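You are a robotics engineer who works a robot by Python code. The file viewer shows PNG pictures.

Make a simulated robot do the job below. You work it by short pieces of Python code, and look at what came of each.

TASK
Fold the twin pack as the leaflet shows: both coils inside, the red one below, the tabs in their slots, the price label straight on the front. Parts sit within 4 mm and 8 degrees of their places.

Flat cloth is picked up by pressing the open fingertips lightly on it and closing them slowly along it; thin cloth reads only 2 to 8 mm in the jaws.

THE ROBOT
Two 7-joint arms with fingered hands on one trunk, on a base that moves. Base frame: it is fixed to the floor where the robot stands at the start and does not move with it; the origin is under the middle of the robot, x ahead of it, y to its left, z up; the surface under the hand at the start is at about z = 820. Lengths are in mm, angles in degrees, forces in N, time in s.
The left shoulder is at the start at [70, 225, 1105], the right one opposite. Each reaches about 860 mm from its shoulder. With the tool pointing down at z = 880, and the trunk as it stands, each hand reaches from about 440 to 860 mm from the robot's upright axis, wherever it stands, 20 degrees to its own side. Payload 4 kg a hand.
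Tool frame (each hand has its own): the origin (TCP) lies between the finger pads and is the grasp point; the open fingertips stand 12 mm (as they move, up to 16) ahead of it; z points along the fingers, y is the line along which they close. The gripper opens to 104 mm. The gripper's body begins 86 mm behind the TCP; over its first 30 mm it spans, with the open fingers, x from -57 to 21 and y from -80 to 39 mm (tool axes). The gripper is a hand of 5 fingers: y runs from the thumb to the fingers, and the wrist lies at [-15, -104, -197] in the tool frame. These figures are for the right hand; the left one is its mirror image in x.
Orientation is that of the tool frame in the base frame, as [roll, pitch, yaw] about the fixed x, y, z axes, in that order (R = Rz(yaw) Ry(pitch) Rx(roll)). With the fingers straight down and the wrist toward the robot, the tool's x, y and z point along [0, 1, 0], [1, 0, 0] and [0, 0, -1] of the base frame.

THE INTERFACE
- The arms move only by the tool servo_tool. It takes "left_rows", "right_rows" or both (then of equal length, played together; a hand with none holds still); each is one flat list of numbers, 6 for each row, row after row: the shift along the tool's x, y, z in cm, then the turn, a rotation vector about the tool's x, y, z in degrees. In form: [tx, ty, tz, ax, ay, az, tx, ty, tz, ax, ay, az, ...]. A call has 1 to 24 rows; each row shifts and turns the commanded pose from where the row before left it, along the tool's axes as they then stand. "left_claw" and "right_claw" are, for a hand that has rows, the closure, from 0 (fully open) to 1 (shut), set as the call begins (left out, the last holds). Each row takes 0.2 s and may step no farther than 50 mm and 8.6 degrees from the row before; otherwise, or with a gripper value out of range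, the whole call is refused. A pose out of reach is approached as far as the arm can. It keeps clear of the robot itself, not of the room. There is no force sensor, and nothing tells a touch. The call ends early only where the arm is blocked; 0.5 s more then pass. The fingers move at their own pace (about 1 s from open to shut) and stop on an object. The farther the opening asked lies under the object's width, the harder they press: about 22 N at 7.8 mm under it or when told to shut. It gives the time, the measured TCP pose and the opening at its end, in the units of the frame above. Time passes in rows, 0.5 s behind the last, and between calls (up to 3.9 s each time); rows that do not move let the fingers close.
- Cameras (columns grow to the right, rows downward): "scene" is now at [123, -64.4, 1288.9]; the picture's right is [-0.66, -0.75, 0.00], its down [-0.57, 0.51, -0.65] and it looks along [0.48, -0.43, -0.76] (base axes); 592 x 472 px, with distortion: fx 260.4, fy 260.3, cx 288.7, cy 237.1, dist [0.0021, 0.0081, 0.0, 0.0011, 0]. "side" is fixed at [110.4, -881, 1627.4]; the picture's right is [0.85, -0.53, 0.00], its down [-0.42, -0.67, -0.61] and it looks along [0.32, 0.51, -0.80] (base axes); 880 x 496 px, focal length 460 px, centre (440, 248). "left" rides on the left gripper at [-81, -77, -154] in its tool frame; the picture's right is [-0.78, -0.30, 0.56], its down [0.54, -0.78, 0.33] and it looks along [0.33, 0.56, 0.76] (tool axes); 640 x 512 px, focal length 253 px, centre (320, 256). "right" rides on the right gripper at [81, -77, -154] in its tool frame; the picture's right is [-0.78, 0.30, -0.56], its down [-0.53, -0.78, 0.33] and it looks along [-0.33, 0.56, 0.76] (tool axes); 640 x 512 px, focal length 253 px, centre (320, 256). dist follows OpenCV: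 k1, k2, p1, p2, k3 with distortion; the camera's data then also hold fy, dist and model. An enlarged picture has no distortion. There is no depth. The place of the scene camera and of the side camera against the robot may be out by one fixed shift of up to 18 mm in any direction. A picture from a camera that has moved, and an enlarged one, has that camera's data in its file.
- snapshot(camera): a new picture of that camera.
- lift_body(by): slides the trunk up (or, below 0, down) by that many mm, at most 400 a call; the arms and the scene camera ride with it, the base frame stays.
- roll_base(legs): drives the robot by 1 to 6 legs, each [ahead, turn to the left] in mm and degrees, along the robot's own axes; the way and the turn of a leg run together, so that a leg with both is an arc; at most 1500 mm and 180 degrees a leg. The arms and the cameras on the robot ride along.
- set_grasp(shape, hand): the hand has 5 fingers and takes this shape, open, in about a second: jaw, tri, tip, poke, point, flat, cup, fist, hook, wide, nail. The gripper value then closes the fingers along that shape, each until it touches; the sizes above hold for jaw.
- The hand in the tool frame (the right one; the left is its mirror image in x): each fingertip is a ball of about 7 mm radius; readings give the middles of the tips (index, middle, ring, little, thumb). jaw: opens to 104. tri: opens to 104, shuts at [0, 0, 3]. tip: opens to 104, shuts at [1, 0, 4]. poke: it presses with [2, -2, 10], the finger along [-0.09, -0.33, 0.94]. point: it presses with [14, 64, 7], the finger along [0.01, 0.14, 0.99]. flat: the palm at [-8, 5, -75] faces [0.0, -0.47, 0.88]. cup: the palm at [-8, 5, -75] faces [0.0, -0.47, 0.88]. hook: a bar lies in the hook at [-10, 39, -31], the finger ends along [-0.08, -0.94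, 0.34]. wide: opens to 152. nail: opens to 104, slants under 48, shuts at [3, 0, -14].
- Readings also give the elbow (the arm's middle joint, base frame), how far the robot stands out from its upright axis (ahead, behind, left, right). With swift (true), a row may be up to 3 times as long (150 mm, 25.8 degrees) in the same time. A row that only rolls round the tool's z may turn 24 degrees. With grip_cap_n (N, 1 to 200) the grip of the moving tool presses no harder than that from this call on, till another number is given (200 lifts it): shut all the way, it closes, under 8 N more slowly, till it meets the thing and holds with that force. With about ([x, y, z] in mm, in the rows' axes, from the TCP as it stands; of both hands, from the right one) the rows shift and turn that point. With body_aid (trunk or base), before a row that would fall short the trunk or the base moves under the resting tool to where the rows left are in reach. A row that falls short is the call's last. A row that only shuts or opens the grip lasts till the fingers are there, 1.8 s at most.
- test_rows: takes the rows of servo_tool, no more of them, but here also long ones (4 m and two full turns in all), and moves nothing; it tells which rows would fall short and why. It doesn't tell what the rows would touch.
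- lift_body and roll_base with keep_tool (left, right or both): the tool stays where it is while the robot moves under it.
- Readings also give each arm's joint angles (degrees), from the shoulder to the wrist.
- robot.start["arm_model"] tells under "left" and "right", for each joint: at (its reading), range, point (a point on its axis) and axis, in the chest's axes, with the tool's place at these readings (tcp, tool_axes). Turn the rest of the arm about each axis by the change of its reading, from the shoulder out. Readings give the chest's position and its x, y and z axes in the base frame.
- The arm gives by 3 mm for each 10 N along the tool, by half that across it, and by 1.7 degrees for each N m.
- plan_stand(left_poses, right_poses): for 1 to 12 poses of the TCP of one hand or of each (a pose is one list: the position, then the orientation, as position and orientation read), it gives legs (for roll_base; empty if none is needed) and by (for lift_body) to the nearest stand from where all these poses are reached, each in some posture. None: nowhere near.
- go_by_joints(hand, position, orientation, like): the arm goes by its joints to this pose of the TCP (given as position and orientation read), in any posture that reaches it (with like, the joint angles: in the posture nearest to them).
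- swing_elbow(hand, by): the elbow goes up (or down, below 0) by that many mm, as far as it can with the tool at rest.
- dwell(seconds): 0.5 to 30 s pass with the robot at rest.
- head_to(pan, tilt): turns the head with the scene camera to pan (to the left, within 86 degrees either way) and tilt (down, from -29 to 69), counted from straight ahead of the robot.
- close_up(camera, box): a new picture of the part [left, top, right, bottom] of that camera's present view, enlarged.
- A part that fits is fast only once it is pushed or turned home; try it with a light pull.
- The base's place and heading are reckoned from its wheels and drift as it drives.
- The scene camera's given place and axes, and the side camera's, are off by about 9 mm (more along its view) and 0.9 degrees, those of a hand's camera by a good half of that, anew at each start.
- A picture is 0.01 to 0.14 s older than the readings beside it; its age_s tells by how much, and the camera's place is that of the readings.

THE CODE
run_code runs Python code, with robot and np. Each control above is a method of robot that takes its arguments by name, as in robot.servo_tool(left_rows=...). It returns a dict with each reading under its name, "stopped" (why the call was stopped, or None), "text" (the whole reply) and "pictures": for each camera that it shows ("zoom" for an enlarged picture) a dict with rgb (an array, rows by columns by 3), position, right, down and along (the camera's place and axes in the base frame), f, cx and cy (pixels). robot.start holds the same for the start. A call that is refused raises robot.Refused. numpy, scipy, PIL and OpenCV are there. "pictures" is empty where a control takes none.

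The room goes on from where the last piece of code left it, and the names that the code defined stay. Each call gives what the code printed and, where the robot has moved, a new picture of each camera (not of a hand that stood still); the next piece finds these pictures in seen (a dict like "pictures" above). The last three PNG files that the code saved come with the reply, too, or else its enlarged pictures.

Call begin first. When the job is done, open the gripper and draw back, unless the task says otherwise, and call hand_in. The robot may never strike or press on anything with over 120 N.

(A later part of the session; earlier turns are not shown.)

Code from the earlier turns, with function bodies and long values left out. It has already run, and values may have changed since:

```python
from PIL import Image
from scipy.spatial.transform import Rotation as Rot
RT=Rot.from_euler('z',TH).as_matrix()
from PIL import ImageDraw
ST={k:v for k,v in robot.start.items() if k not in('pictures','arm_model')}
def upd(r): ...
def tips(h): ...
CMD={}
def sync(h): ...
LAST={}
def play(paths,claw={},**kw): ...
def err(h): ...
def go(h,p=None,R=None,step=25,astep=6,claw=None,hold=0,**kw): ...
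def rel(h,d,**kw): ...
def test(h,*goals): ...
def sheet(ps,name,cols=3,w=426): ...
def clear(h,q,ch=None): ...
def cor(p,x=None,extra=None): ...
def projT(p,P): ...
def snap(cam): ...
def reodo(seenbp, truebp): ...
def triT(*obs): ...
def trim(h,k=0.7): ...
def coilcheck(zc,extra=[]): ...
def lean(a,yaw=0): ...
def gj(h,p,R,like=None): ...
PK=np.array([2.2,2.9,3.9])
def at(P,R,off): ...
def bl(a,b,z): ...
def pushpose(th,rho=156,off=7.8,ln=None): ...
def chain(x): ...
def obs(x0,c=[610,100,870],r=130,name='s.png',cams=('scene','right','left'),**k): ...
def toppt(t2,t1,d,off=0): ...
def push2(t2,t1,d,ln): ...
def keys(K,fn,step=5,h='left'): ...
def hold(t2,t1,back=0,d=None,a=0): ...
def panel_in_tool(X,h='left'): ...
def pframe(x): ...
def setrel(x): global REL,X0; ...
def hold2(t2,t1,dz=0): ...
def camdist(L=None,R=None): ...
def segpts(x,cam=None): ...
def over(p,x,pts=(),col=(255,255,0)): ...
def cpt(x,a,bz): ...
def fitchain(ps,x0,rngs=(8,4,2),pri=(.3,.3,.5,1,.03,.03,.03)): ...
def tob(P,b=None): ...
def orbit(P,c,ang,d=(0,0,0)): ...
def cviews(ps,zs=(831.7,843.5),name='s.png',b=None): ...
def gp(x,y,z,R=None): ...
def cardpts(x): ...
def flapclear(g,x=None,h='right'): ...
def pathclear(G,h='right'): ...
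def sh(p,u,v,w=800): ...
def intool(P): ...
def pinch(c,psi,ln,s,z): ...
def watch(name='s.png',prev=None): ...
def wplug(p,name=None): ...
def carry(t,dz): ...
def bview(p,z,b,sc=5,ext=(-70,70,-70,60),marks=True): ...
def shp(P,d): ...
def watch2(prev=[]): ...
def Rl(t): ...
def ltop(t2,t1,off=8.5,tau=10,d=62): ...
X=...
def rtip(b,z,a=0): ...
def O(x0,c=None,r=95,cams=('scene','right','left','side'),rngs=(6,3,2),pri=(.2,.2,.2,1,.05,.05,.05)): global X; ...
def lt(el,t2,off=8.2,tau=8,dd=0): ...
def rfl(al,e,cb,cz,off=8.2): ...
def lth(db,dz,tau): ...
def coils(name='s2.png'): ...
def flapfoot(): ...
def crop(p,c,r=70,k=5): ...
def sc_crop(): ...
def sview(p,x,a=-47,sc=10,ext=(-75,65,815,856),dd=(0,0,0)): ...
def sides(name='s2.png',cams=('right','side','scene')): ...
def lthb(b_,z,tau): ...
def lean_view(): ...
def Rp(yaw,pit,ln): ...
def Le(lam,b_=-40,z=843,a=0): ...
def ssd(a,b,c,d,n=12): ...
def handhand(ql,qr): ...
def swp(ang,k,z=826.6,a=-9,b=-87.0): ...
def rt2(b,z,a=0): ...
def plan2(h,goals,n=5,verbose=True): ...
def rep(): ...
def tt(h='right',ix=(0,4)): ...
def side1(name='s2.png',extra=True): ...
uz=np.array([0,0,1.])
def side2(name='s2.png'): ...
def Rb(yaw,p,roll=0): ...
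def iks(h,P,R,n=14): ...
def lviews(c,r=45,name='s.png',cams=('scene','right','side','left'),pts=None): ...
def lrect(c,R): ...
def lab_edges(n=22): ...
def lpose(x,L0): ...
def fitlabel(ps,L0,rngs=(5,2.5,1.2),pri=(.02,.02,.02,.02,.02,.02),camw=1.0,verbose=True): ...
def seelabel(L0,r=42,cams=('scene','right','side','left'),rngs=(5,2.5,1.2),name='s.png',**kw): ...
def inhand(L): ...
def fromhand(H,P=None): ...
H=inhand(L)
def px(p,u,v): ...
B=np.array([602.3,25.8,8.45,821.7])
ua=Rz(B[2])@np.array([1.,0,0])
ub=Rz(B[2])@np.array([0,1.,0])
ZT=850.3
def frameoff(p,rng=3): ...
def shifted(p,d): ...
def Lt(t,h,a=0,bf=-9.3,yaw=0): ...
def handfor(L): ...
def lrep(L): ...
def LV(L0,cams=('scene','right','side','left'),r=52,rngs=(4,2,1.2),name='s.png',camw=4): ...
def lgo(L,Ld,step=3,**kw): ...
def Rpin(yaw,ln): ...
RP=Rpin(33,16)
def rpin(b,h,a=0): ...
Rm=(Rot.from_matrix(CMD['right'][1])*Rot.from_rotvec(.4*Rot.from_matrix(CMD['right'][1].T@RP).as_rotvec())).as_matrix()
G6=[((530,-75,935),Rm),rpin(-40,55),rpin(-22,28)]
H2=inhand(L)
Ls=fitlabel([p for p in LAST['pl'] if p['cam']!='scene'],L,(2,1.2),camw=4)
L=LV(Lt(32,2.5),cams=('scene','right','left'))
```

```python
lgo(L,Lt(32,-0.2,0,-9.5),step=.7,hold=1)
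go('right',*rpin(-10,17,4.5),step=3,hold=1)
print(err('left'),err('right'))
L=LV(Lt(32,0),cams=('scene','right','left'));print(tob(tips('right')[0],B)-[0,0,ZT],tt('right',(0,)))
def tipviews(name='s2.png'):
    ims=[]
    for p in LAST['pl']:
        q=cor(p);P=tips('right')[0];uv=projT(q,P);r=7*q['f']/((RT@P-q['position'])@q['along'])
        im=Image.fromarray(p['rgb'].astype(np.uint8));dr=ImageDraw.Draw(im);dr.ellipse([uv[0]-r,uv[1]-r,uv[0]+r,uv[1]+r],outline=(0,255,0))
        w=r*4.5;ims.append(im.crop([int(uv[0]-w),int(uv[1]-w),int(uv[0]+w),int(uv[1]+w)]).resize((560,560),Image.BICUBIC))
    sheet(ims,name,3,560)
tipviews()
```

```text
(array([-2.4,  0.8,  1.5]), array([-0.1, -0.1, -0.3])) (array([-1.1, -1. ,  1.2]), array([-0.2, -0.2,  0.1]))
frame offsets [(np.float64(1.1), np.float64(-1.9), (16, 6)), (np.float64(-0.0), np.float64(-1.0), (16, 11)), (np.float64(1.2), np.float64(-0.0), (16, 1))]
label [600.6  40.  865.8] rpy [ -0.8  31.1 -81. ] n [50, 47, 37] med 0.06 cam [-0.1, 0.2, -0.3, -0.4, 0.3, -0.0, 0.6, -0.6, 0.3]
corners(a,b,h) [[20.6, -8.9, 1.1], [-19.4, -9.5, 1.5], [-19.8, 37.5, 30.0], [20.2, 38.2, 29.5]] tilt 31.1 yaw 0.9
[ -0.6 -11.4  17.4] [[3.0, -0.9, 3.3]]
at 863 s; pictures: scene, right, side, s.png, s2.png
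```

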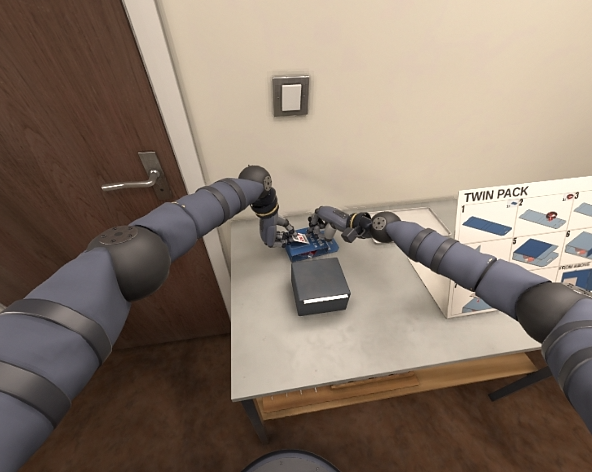

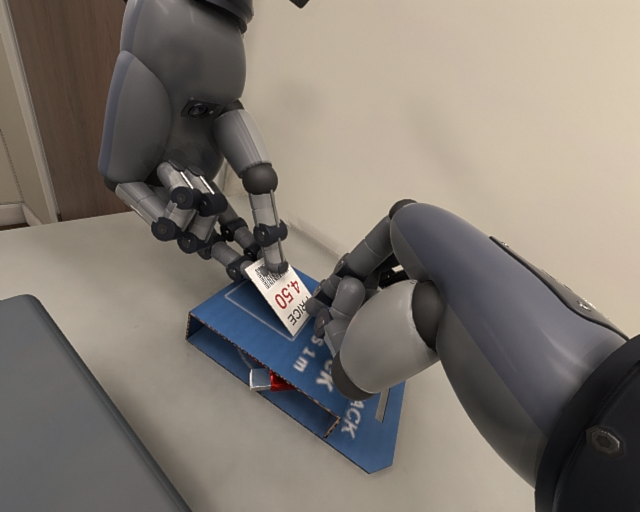

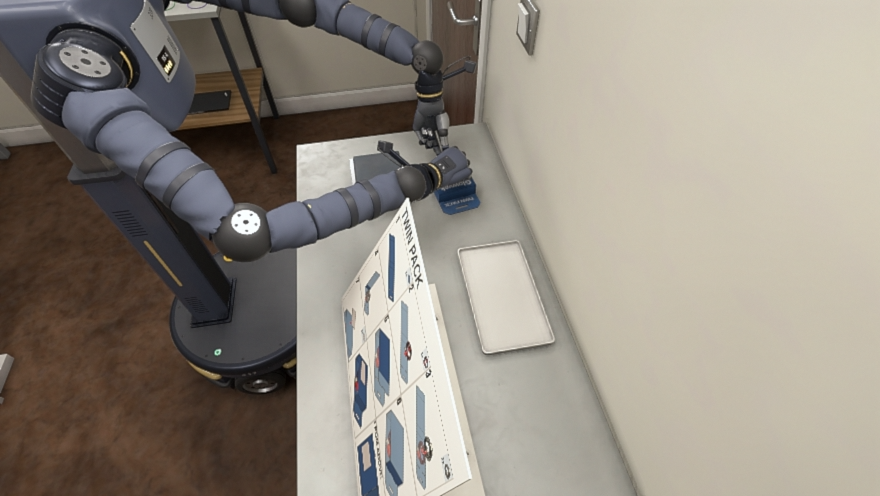

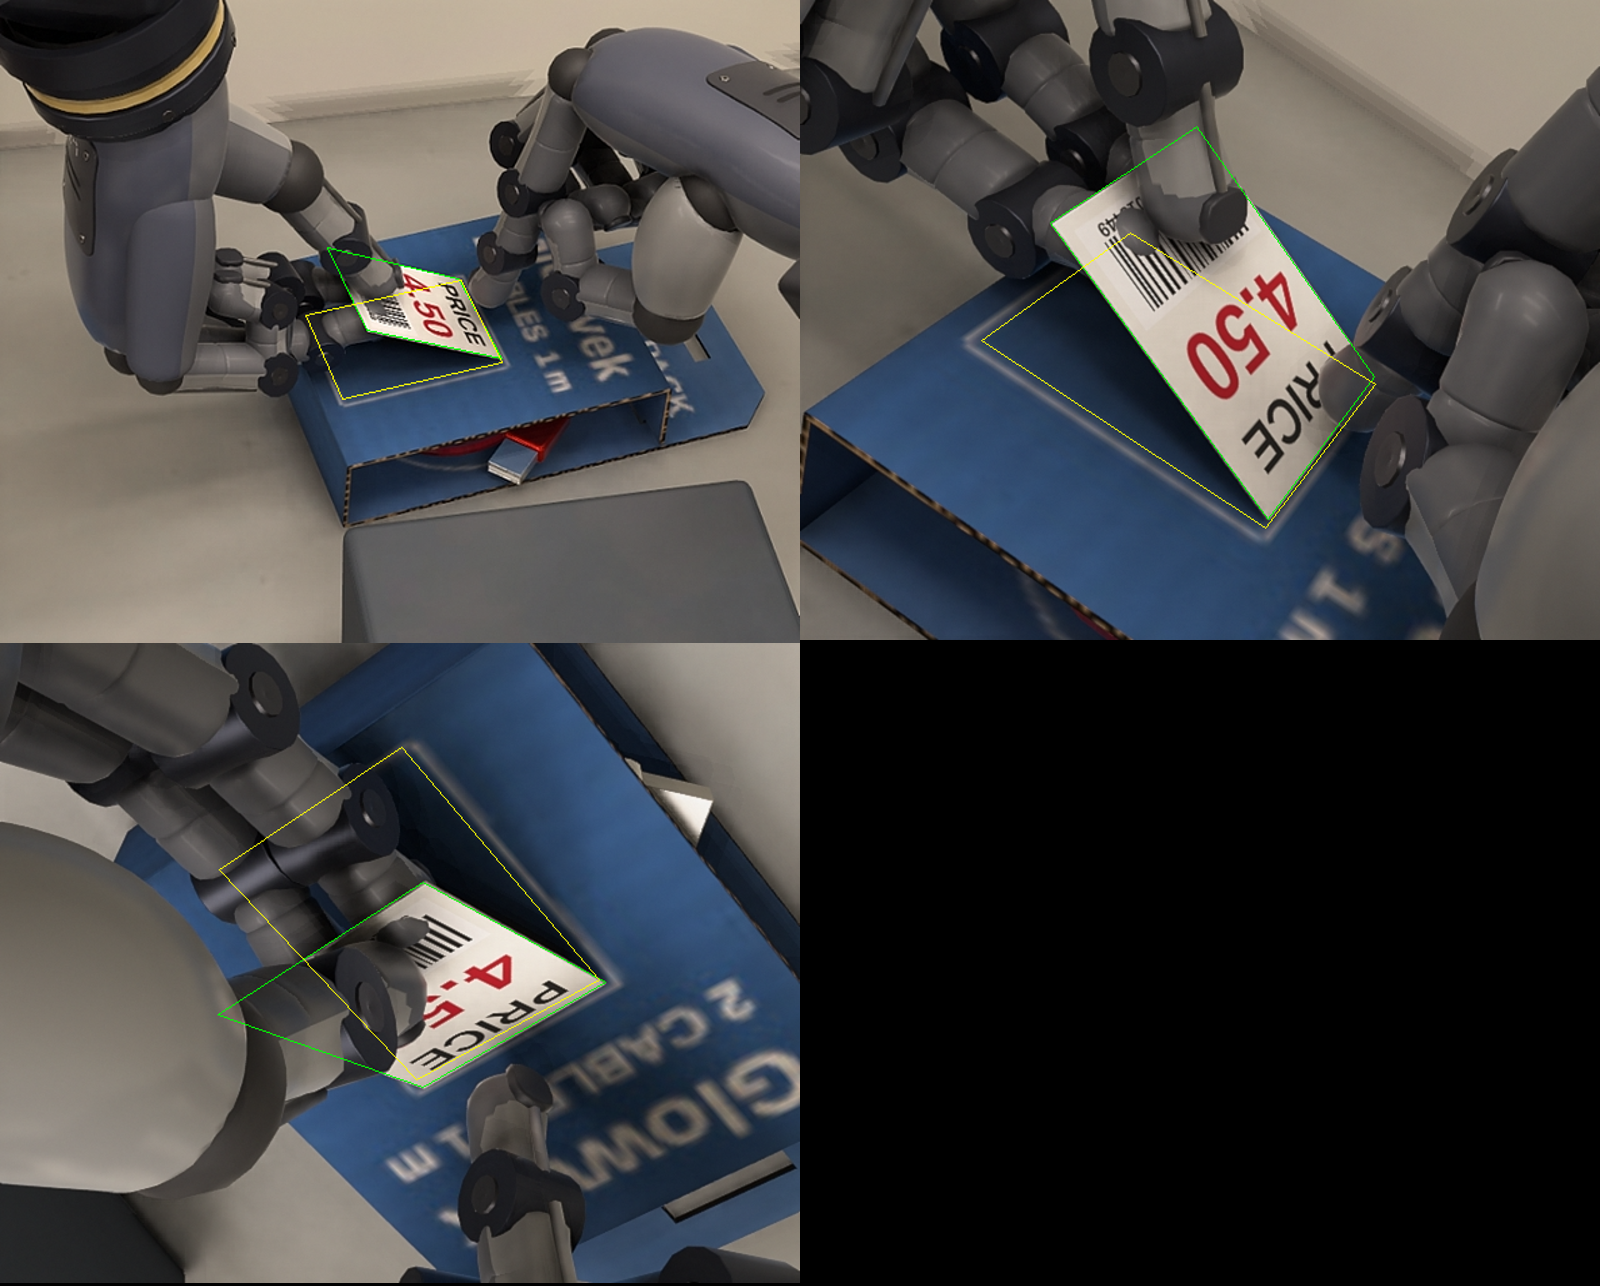

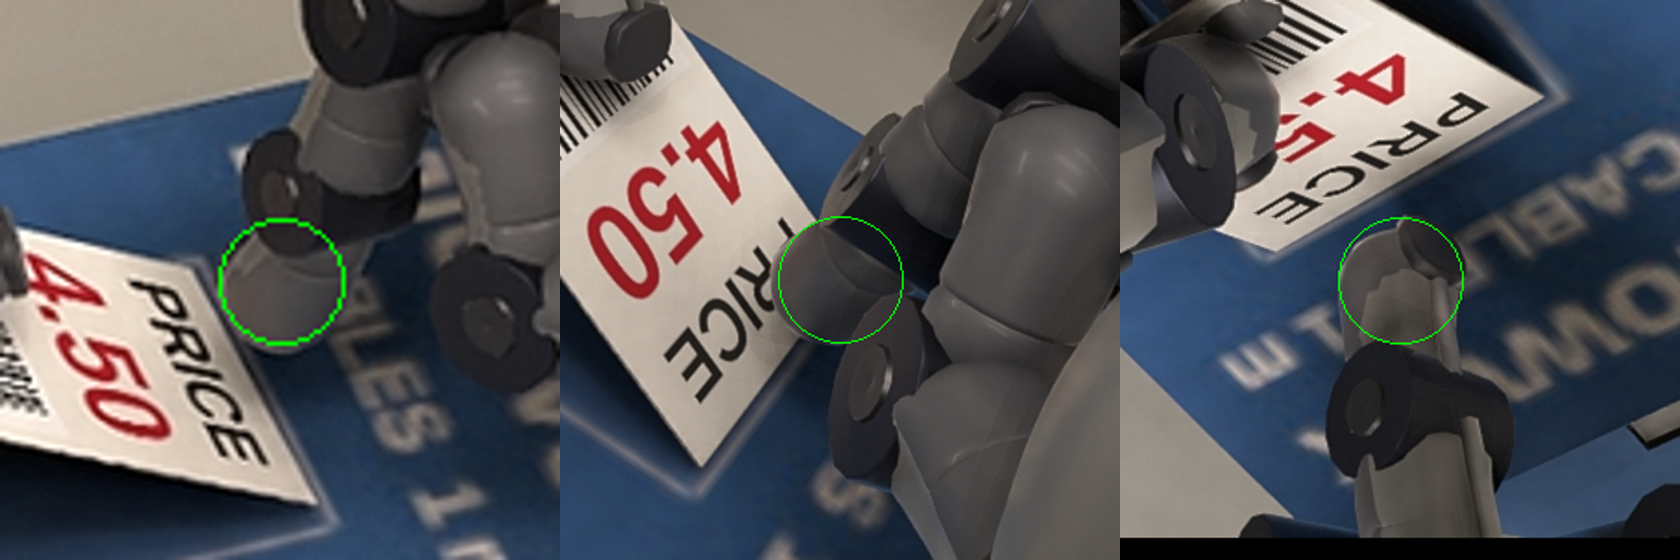

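```python
nrm=np.sin(np.radians(25))*ub-np.cos(np.radians(25))*uz
rel('right',4.4*ub-2.8*uz+0.6*ua,step=1.2)
print(err('right')[0],tob(tips('right')[0],B)-[0,0,ZT],tt('right',(0,)))
for k in range(4):
    rel('right',1.1*nrm,step=.6)
    print(k,err('right')[0],(tob(tips('right')[0],B)-[0,0,ZT]).round(1),tt('right',(0,)),err('left')[0])
L=LV(L,cams=('scene','right','left'),rngs=(2.5,1.5,1));tipviews()
```

```text
[-3.6 -1.3  1.7] [-2.4 -6.9 15.1] [[3.0, -0.9, 3.3]]
0 [-2.2 -0.8  1.6] [-1.  -6.1 14. ] [[3.0, -0.9, 3.3]] [-2.3  0.8  1.5]
1 [-1.6  0.8  1.3] [-0.2 -4.1 12.7] [[3.0, -0.9, 3.3]] [-2.3  0.8  1.5]
2 [-2.   0.2  1.8] [-0.7 -4.2 12.2] [[3.0, -0.9, 3.3]] [-2.4  0.8  1.5]
3 [-1.7  0.2  2.6] [ 0.9 -4.4 12.4] [[2.1, 0.2, 3.1]] [-2.4  0.9  1.5]
frame offsets [(np.float64(0.9), np.float64(-2.0), (16, 4)), (np.float64(-0.4), np.float64(-0.5), (16, 9)), (np.float64(1.2), np.float64(0.0), (16, 2))]
label [600.2  39.8 865.5] rpy [ -0.1  31.1 -82.5] n [47, 40, 30] med 0.05 cam [-0.1, 0.4, -0.3, -0.3, 0.1, 0.0, 0.4, -0.5, 0.3]
corners(a,b,h) [[19.6, -9.7, 0.9], [-20.4, -9.1, 1.0], [-19.6, 38.0, 29.4], [20.4, 37.4, 29.3]] tilt 31.1 yaw -0.9
at 867 s; pictures: scene, right, side, s.png, s2.png
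```

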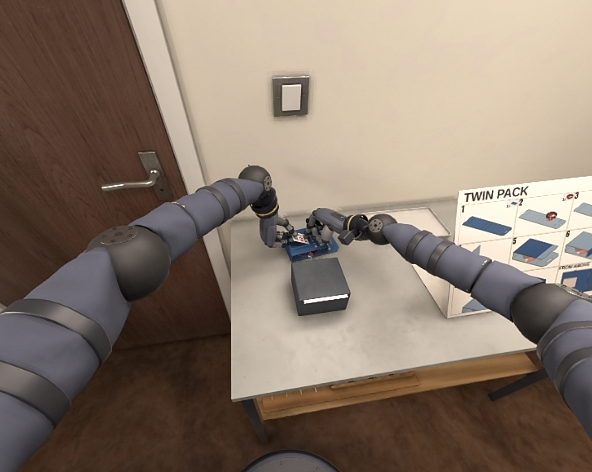

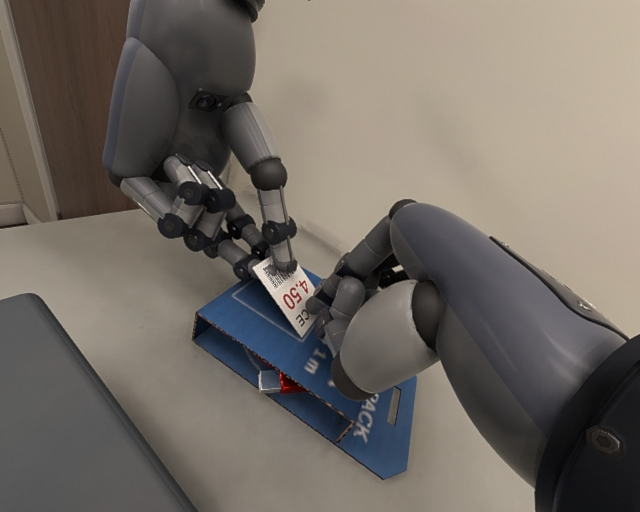

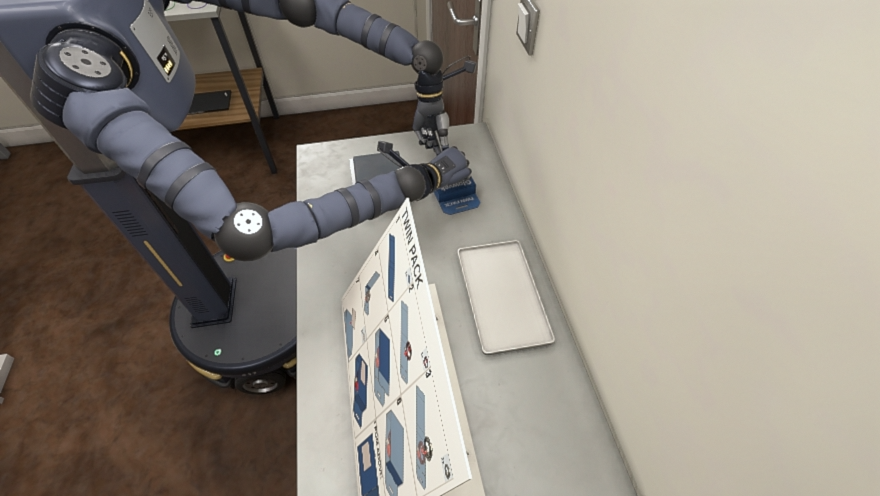

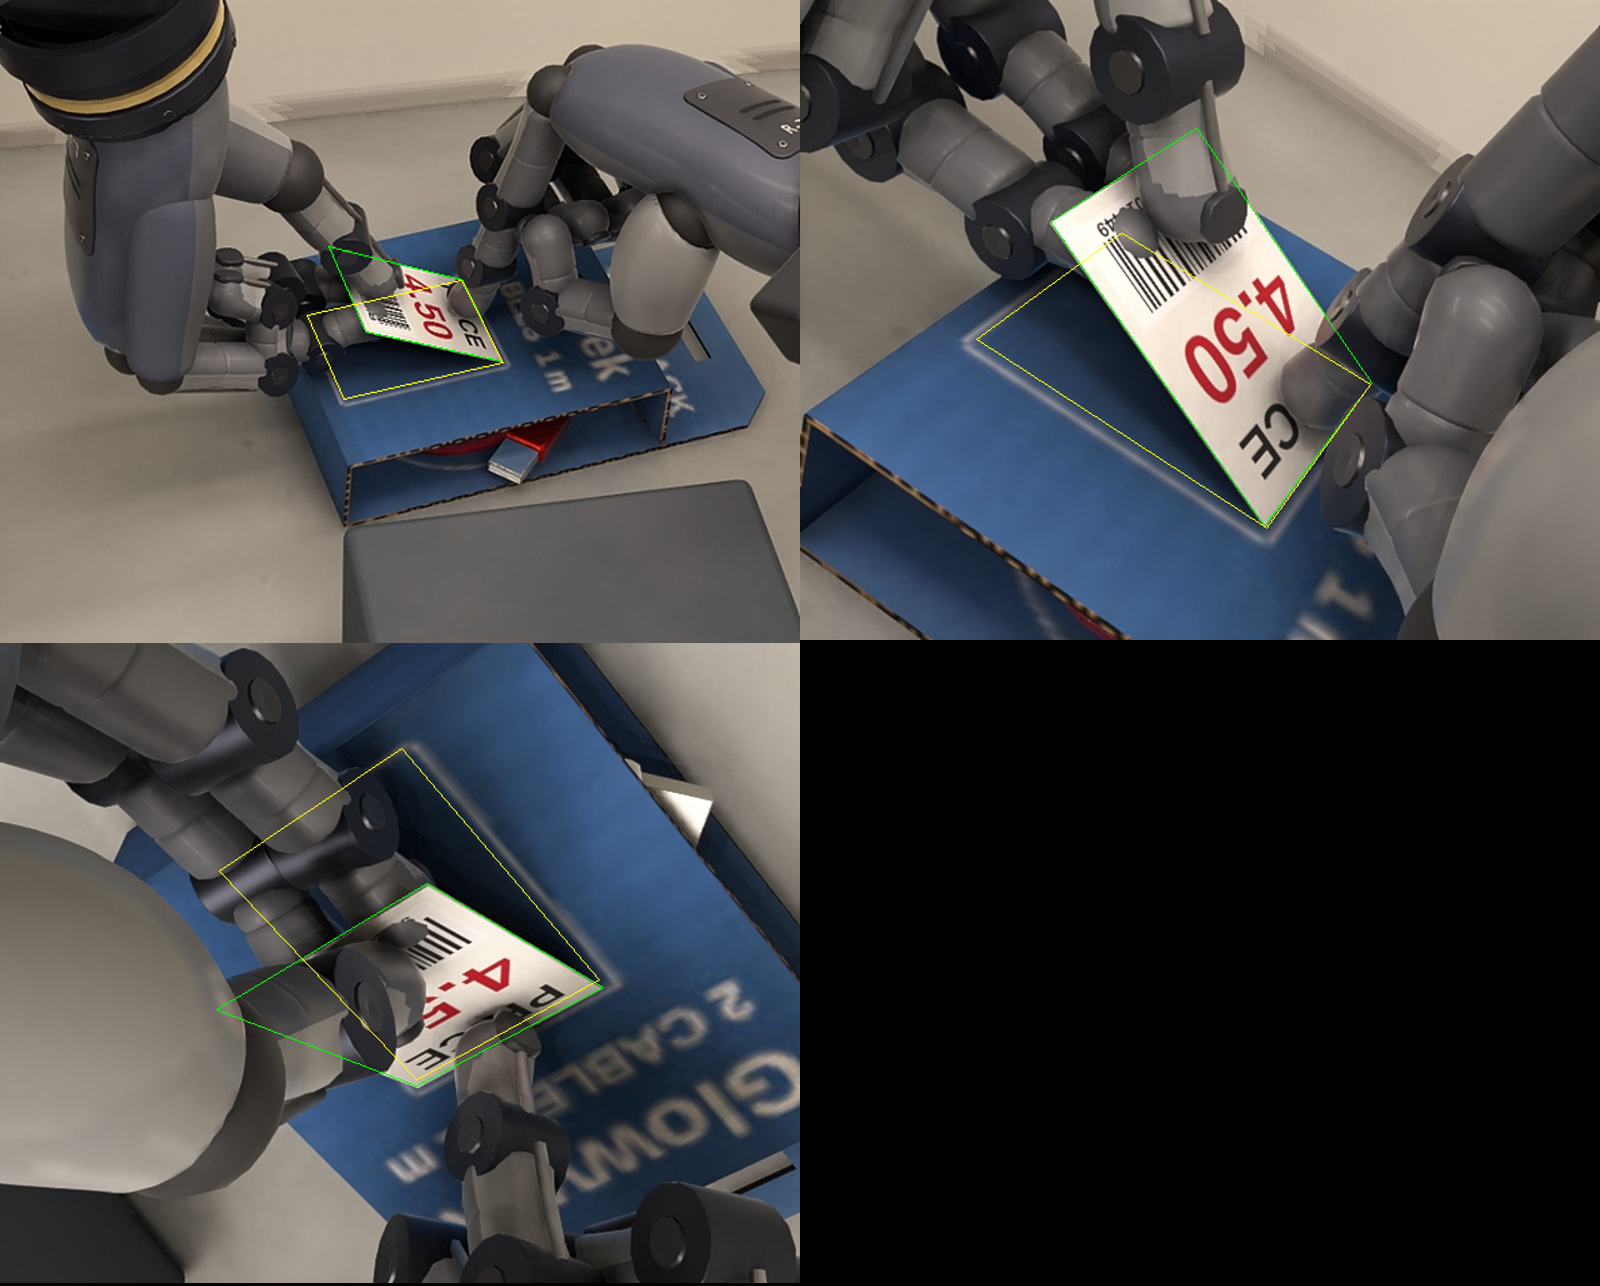

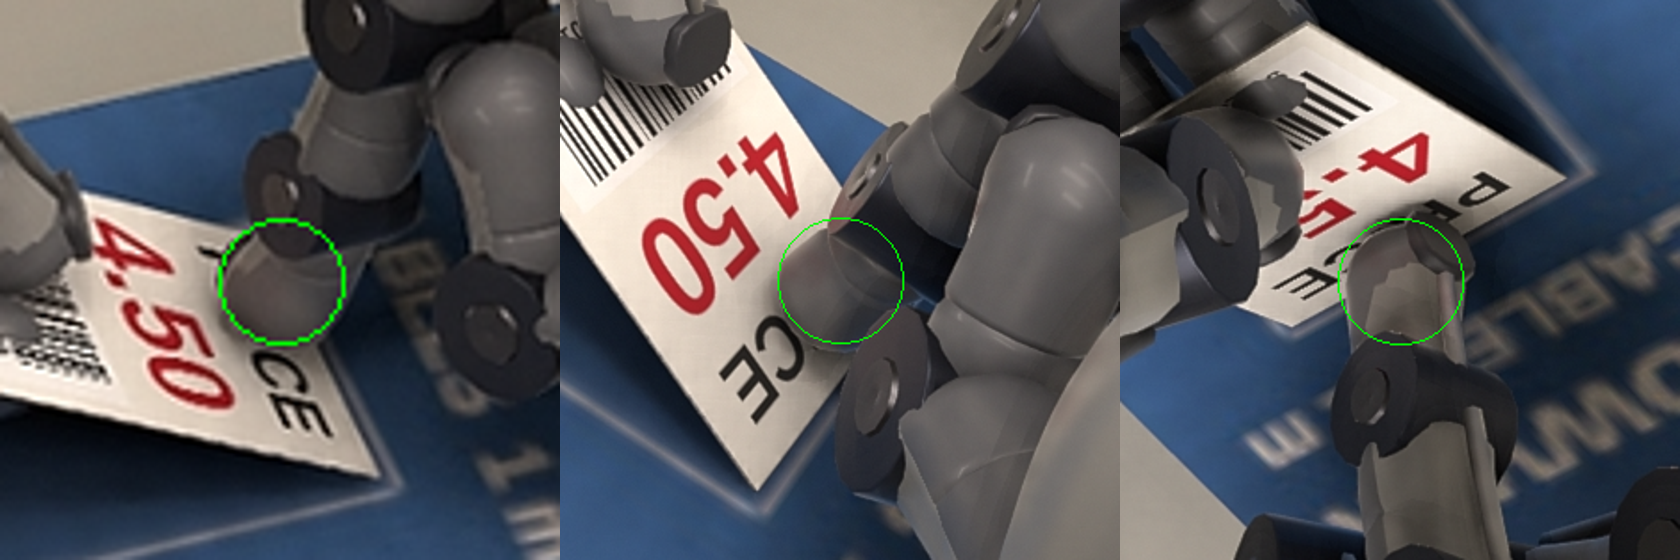

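```python
R0=CMD['right']
play({'left':[CMD['left']]*5,'right':[(R0[0]-uz*d,R0[1]) for d in (.3,.6,.9,.9,.9)]},{'left':0.95})
print(ST['left_gripper_width'],tt('left',(0,1,4)),err('left')[0],err('right')[0],(tob(tips('right')[0],B)-[0,0,ZT]).round(1))
L=LV(Lt(27,0.8),cams=('scene','right','left'),rngs=(4,2,1))
```

```text
5.0 [[-8.8, 8.7, 3.9], [8.3, 9.5, 4.5], [-0.0, -9.1, 2.7]] [-2.4  0.8  1.5] [-2.1  0.4  0.9] [ 2.2 -3.1  9. ]
frame offsets [(np.float64(2.2), np.float64(-0.8), (16, 8)), (np.float64(1.1), np.float64(1.5), (16, 10)), (np.float64(2.2), np.float64(0.4), (17, 5))]
label [600.6  41.7 864.8] rpy [  0.6  30.8 -79.6] n [50, 39, 42] med 0.04 cam [-0.0, 0.2, -0.1, -0.3, 0.2, 0.1, 0.3, -0.4, -0.0]
corners(a,b,h) [[21.4, -7.0, 0.6], [-18.6, -8.2, 0.2], [-20.2, 39.0, 28.4], [19.8, 40.2, 28.7]] tilt 30.8 yaw 1.6
at 869 s; pictures: scene, left, side, s.png
```

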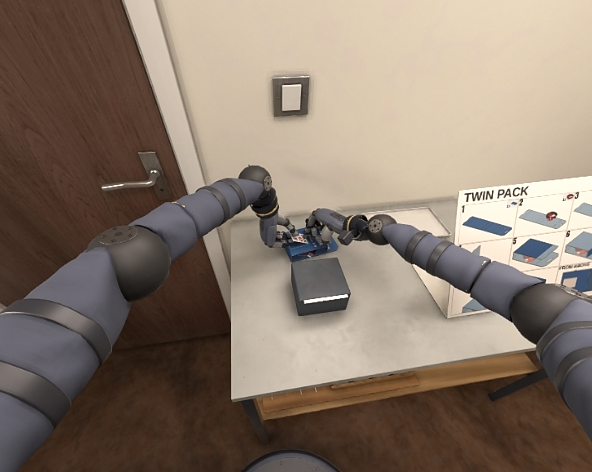

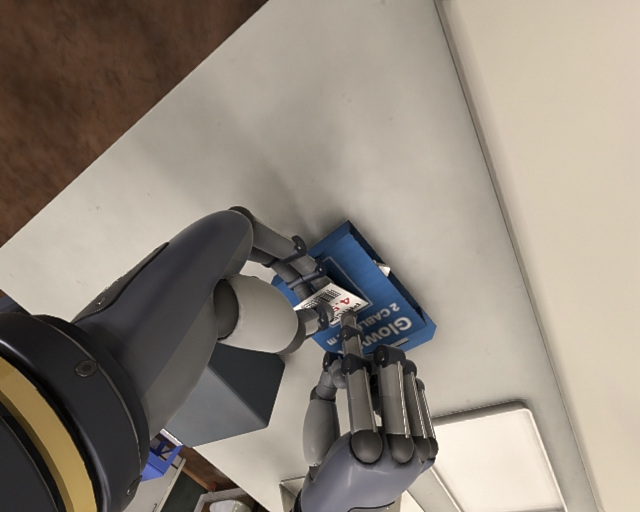

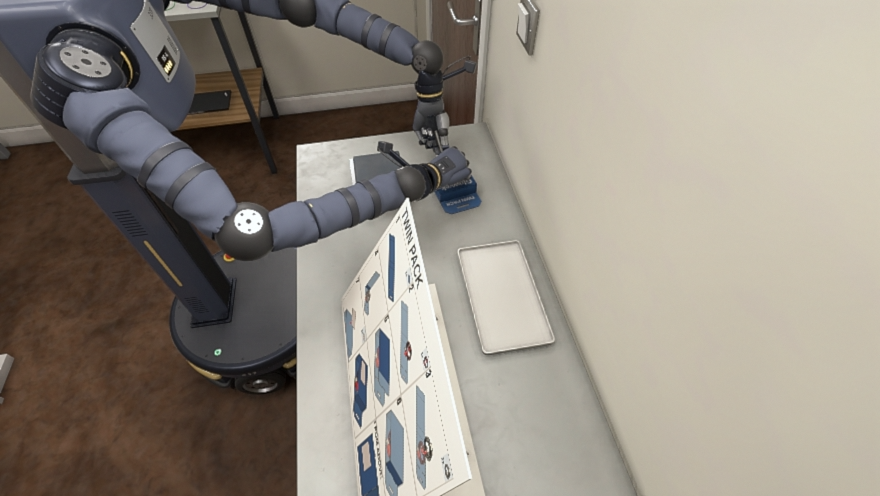

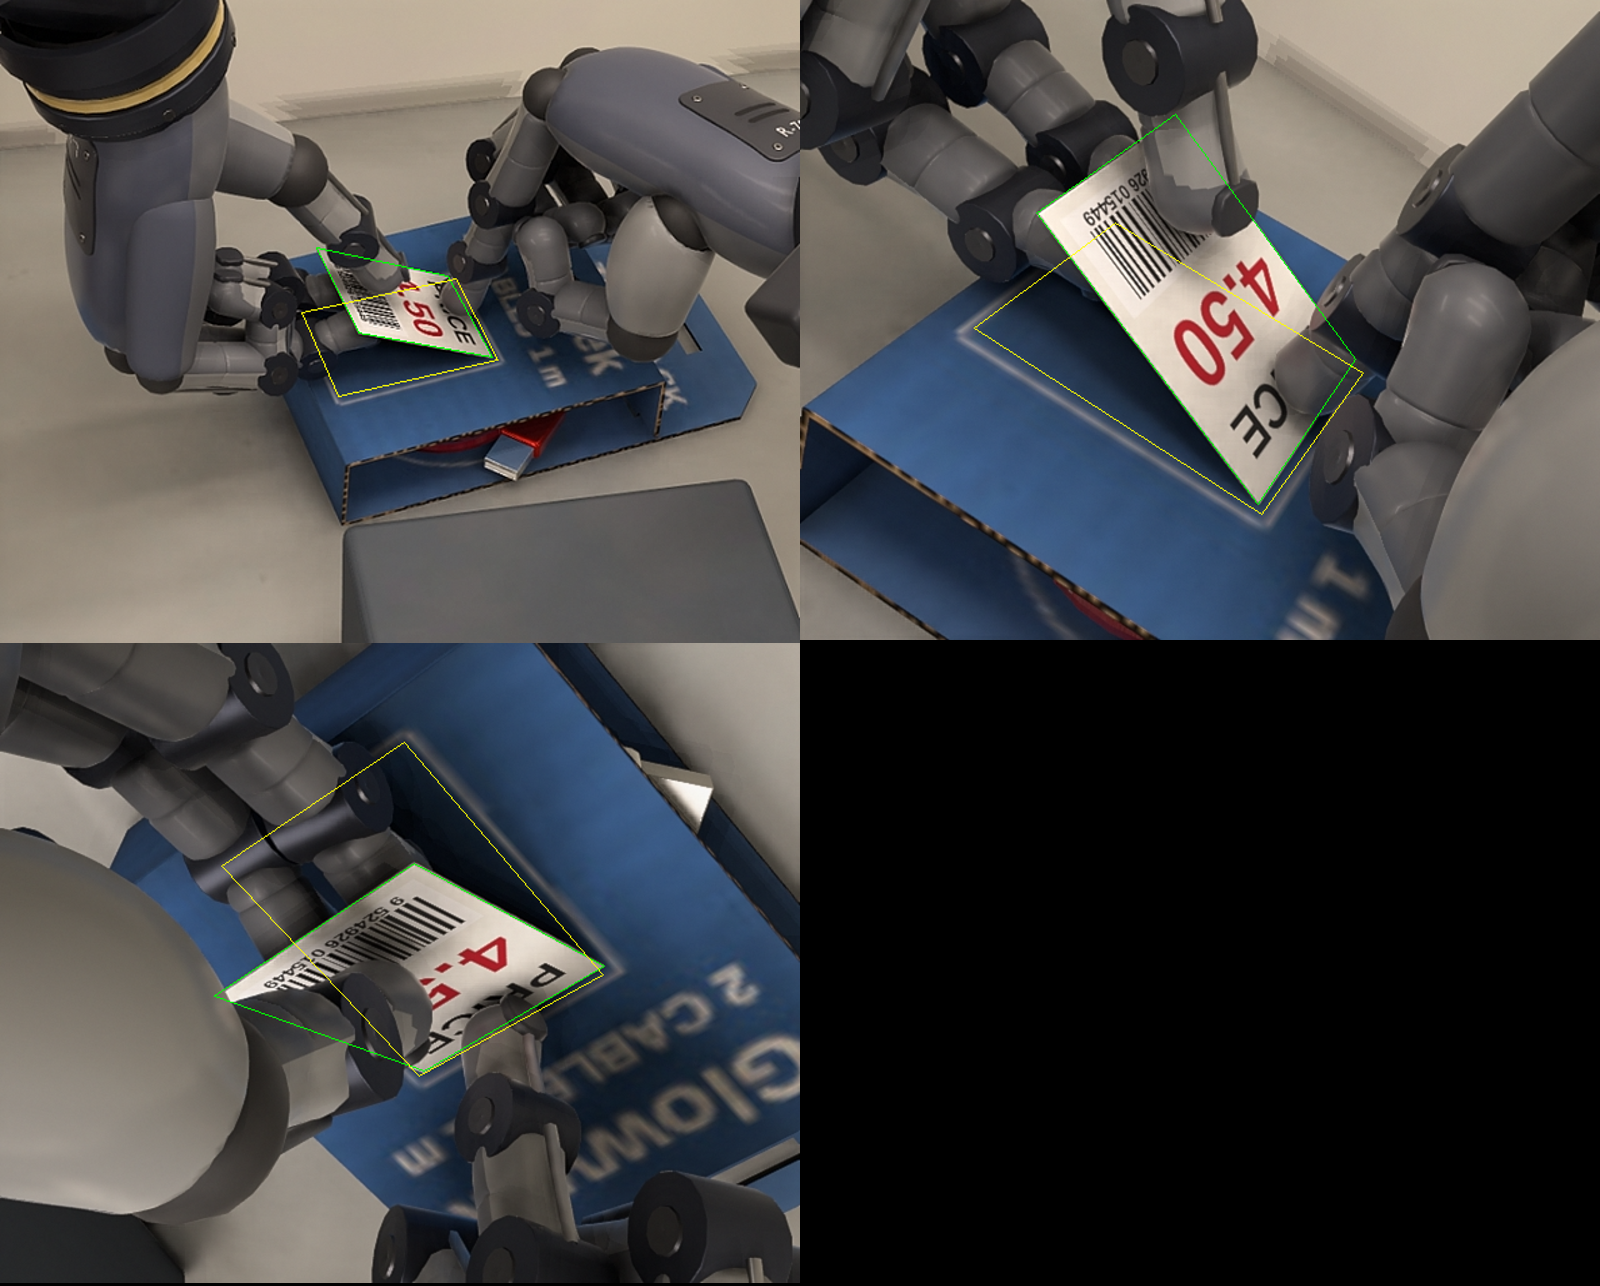

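```python
print(tt('right',(0,)))
go('left',claw=1,hold=5,grip_cap_n=6)
rel('right',5*uz-2*ub,step=1.5)
rel('left',3*uz,step=1)
go('right',*rpin(-45,60,0),step=8)
upd(robot.set_grasp(shape='tri',hand='right'));sync('right')
go('right',claw=1,hold=7,grip_cap_n=10)
print(tt('right',(0,1,4)),tt('left',(0,1,4)))
O(X,cams=('scene','right','left'));print(X)
L=LV(Lt(32,3.5,1,-7.5),cams=('scene','right','left'),name='s2.png')
```

```text
[[2.0, 1.6, 4.7]]
[[9.6, 45.8, 3.8], [-8.7, 3.9, 4.4], [0.6, -6.1, 3.8]] [[-9.0, 6.3, 3.4], [9.2, 5.8, 4.3], [-0.2, -6.3, 3.2]]
chain [605.0, 27.9, 9.9, -0.1, 93.2, 87.0, 84.7, 0.2] n [98, 88, 89] rms 0.71 cam [-0.1, -1.3, -0.0, 1.0, 0.4, -1.0, -0.9, 0.9, -1.7]
c1 [ 51.6 849.5] c3 [-58.4 849.4] tab [-61.1 820. ] R [ 28.1 -30.1 931.8] L [  8.3  32.4 873.3] [ -0.5  25.2 883.6]
[605.   27.9   9.9  -0.1  93.2  87.   84.7   0.2]
frame offsets [(np.float64(2.3), np.float64(-1.0), (16, 8)), (np.float64(3.1), np.float64(0.6), (17, 19)), (np.float64(1.7), np.float64(-0.0), (16, 2))]
label [600.1  41.1 868.5] rpy [ -4.   32.  -79.2] n [59, 71, 50] med 0.04 cam [0.1, -0.5, 0.2, 0.0, -0.5, 0.2, -0.2, 1.0, -0.4]
corners(a,b,h) [[21.0, -6.3, 2.4], [-18.8, -9.4, 4.8], [-20.7, 37.2, 33.9], [19.1, 40.3, 31.6]] tilt 32.0 yaw 4.4
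at 884 s; pictures: scene, right, left, side, s.png, s2.png
```

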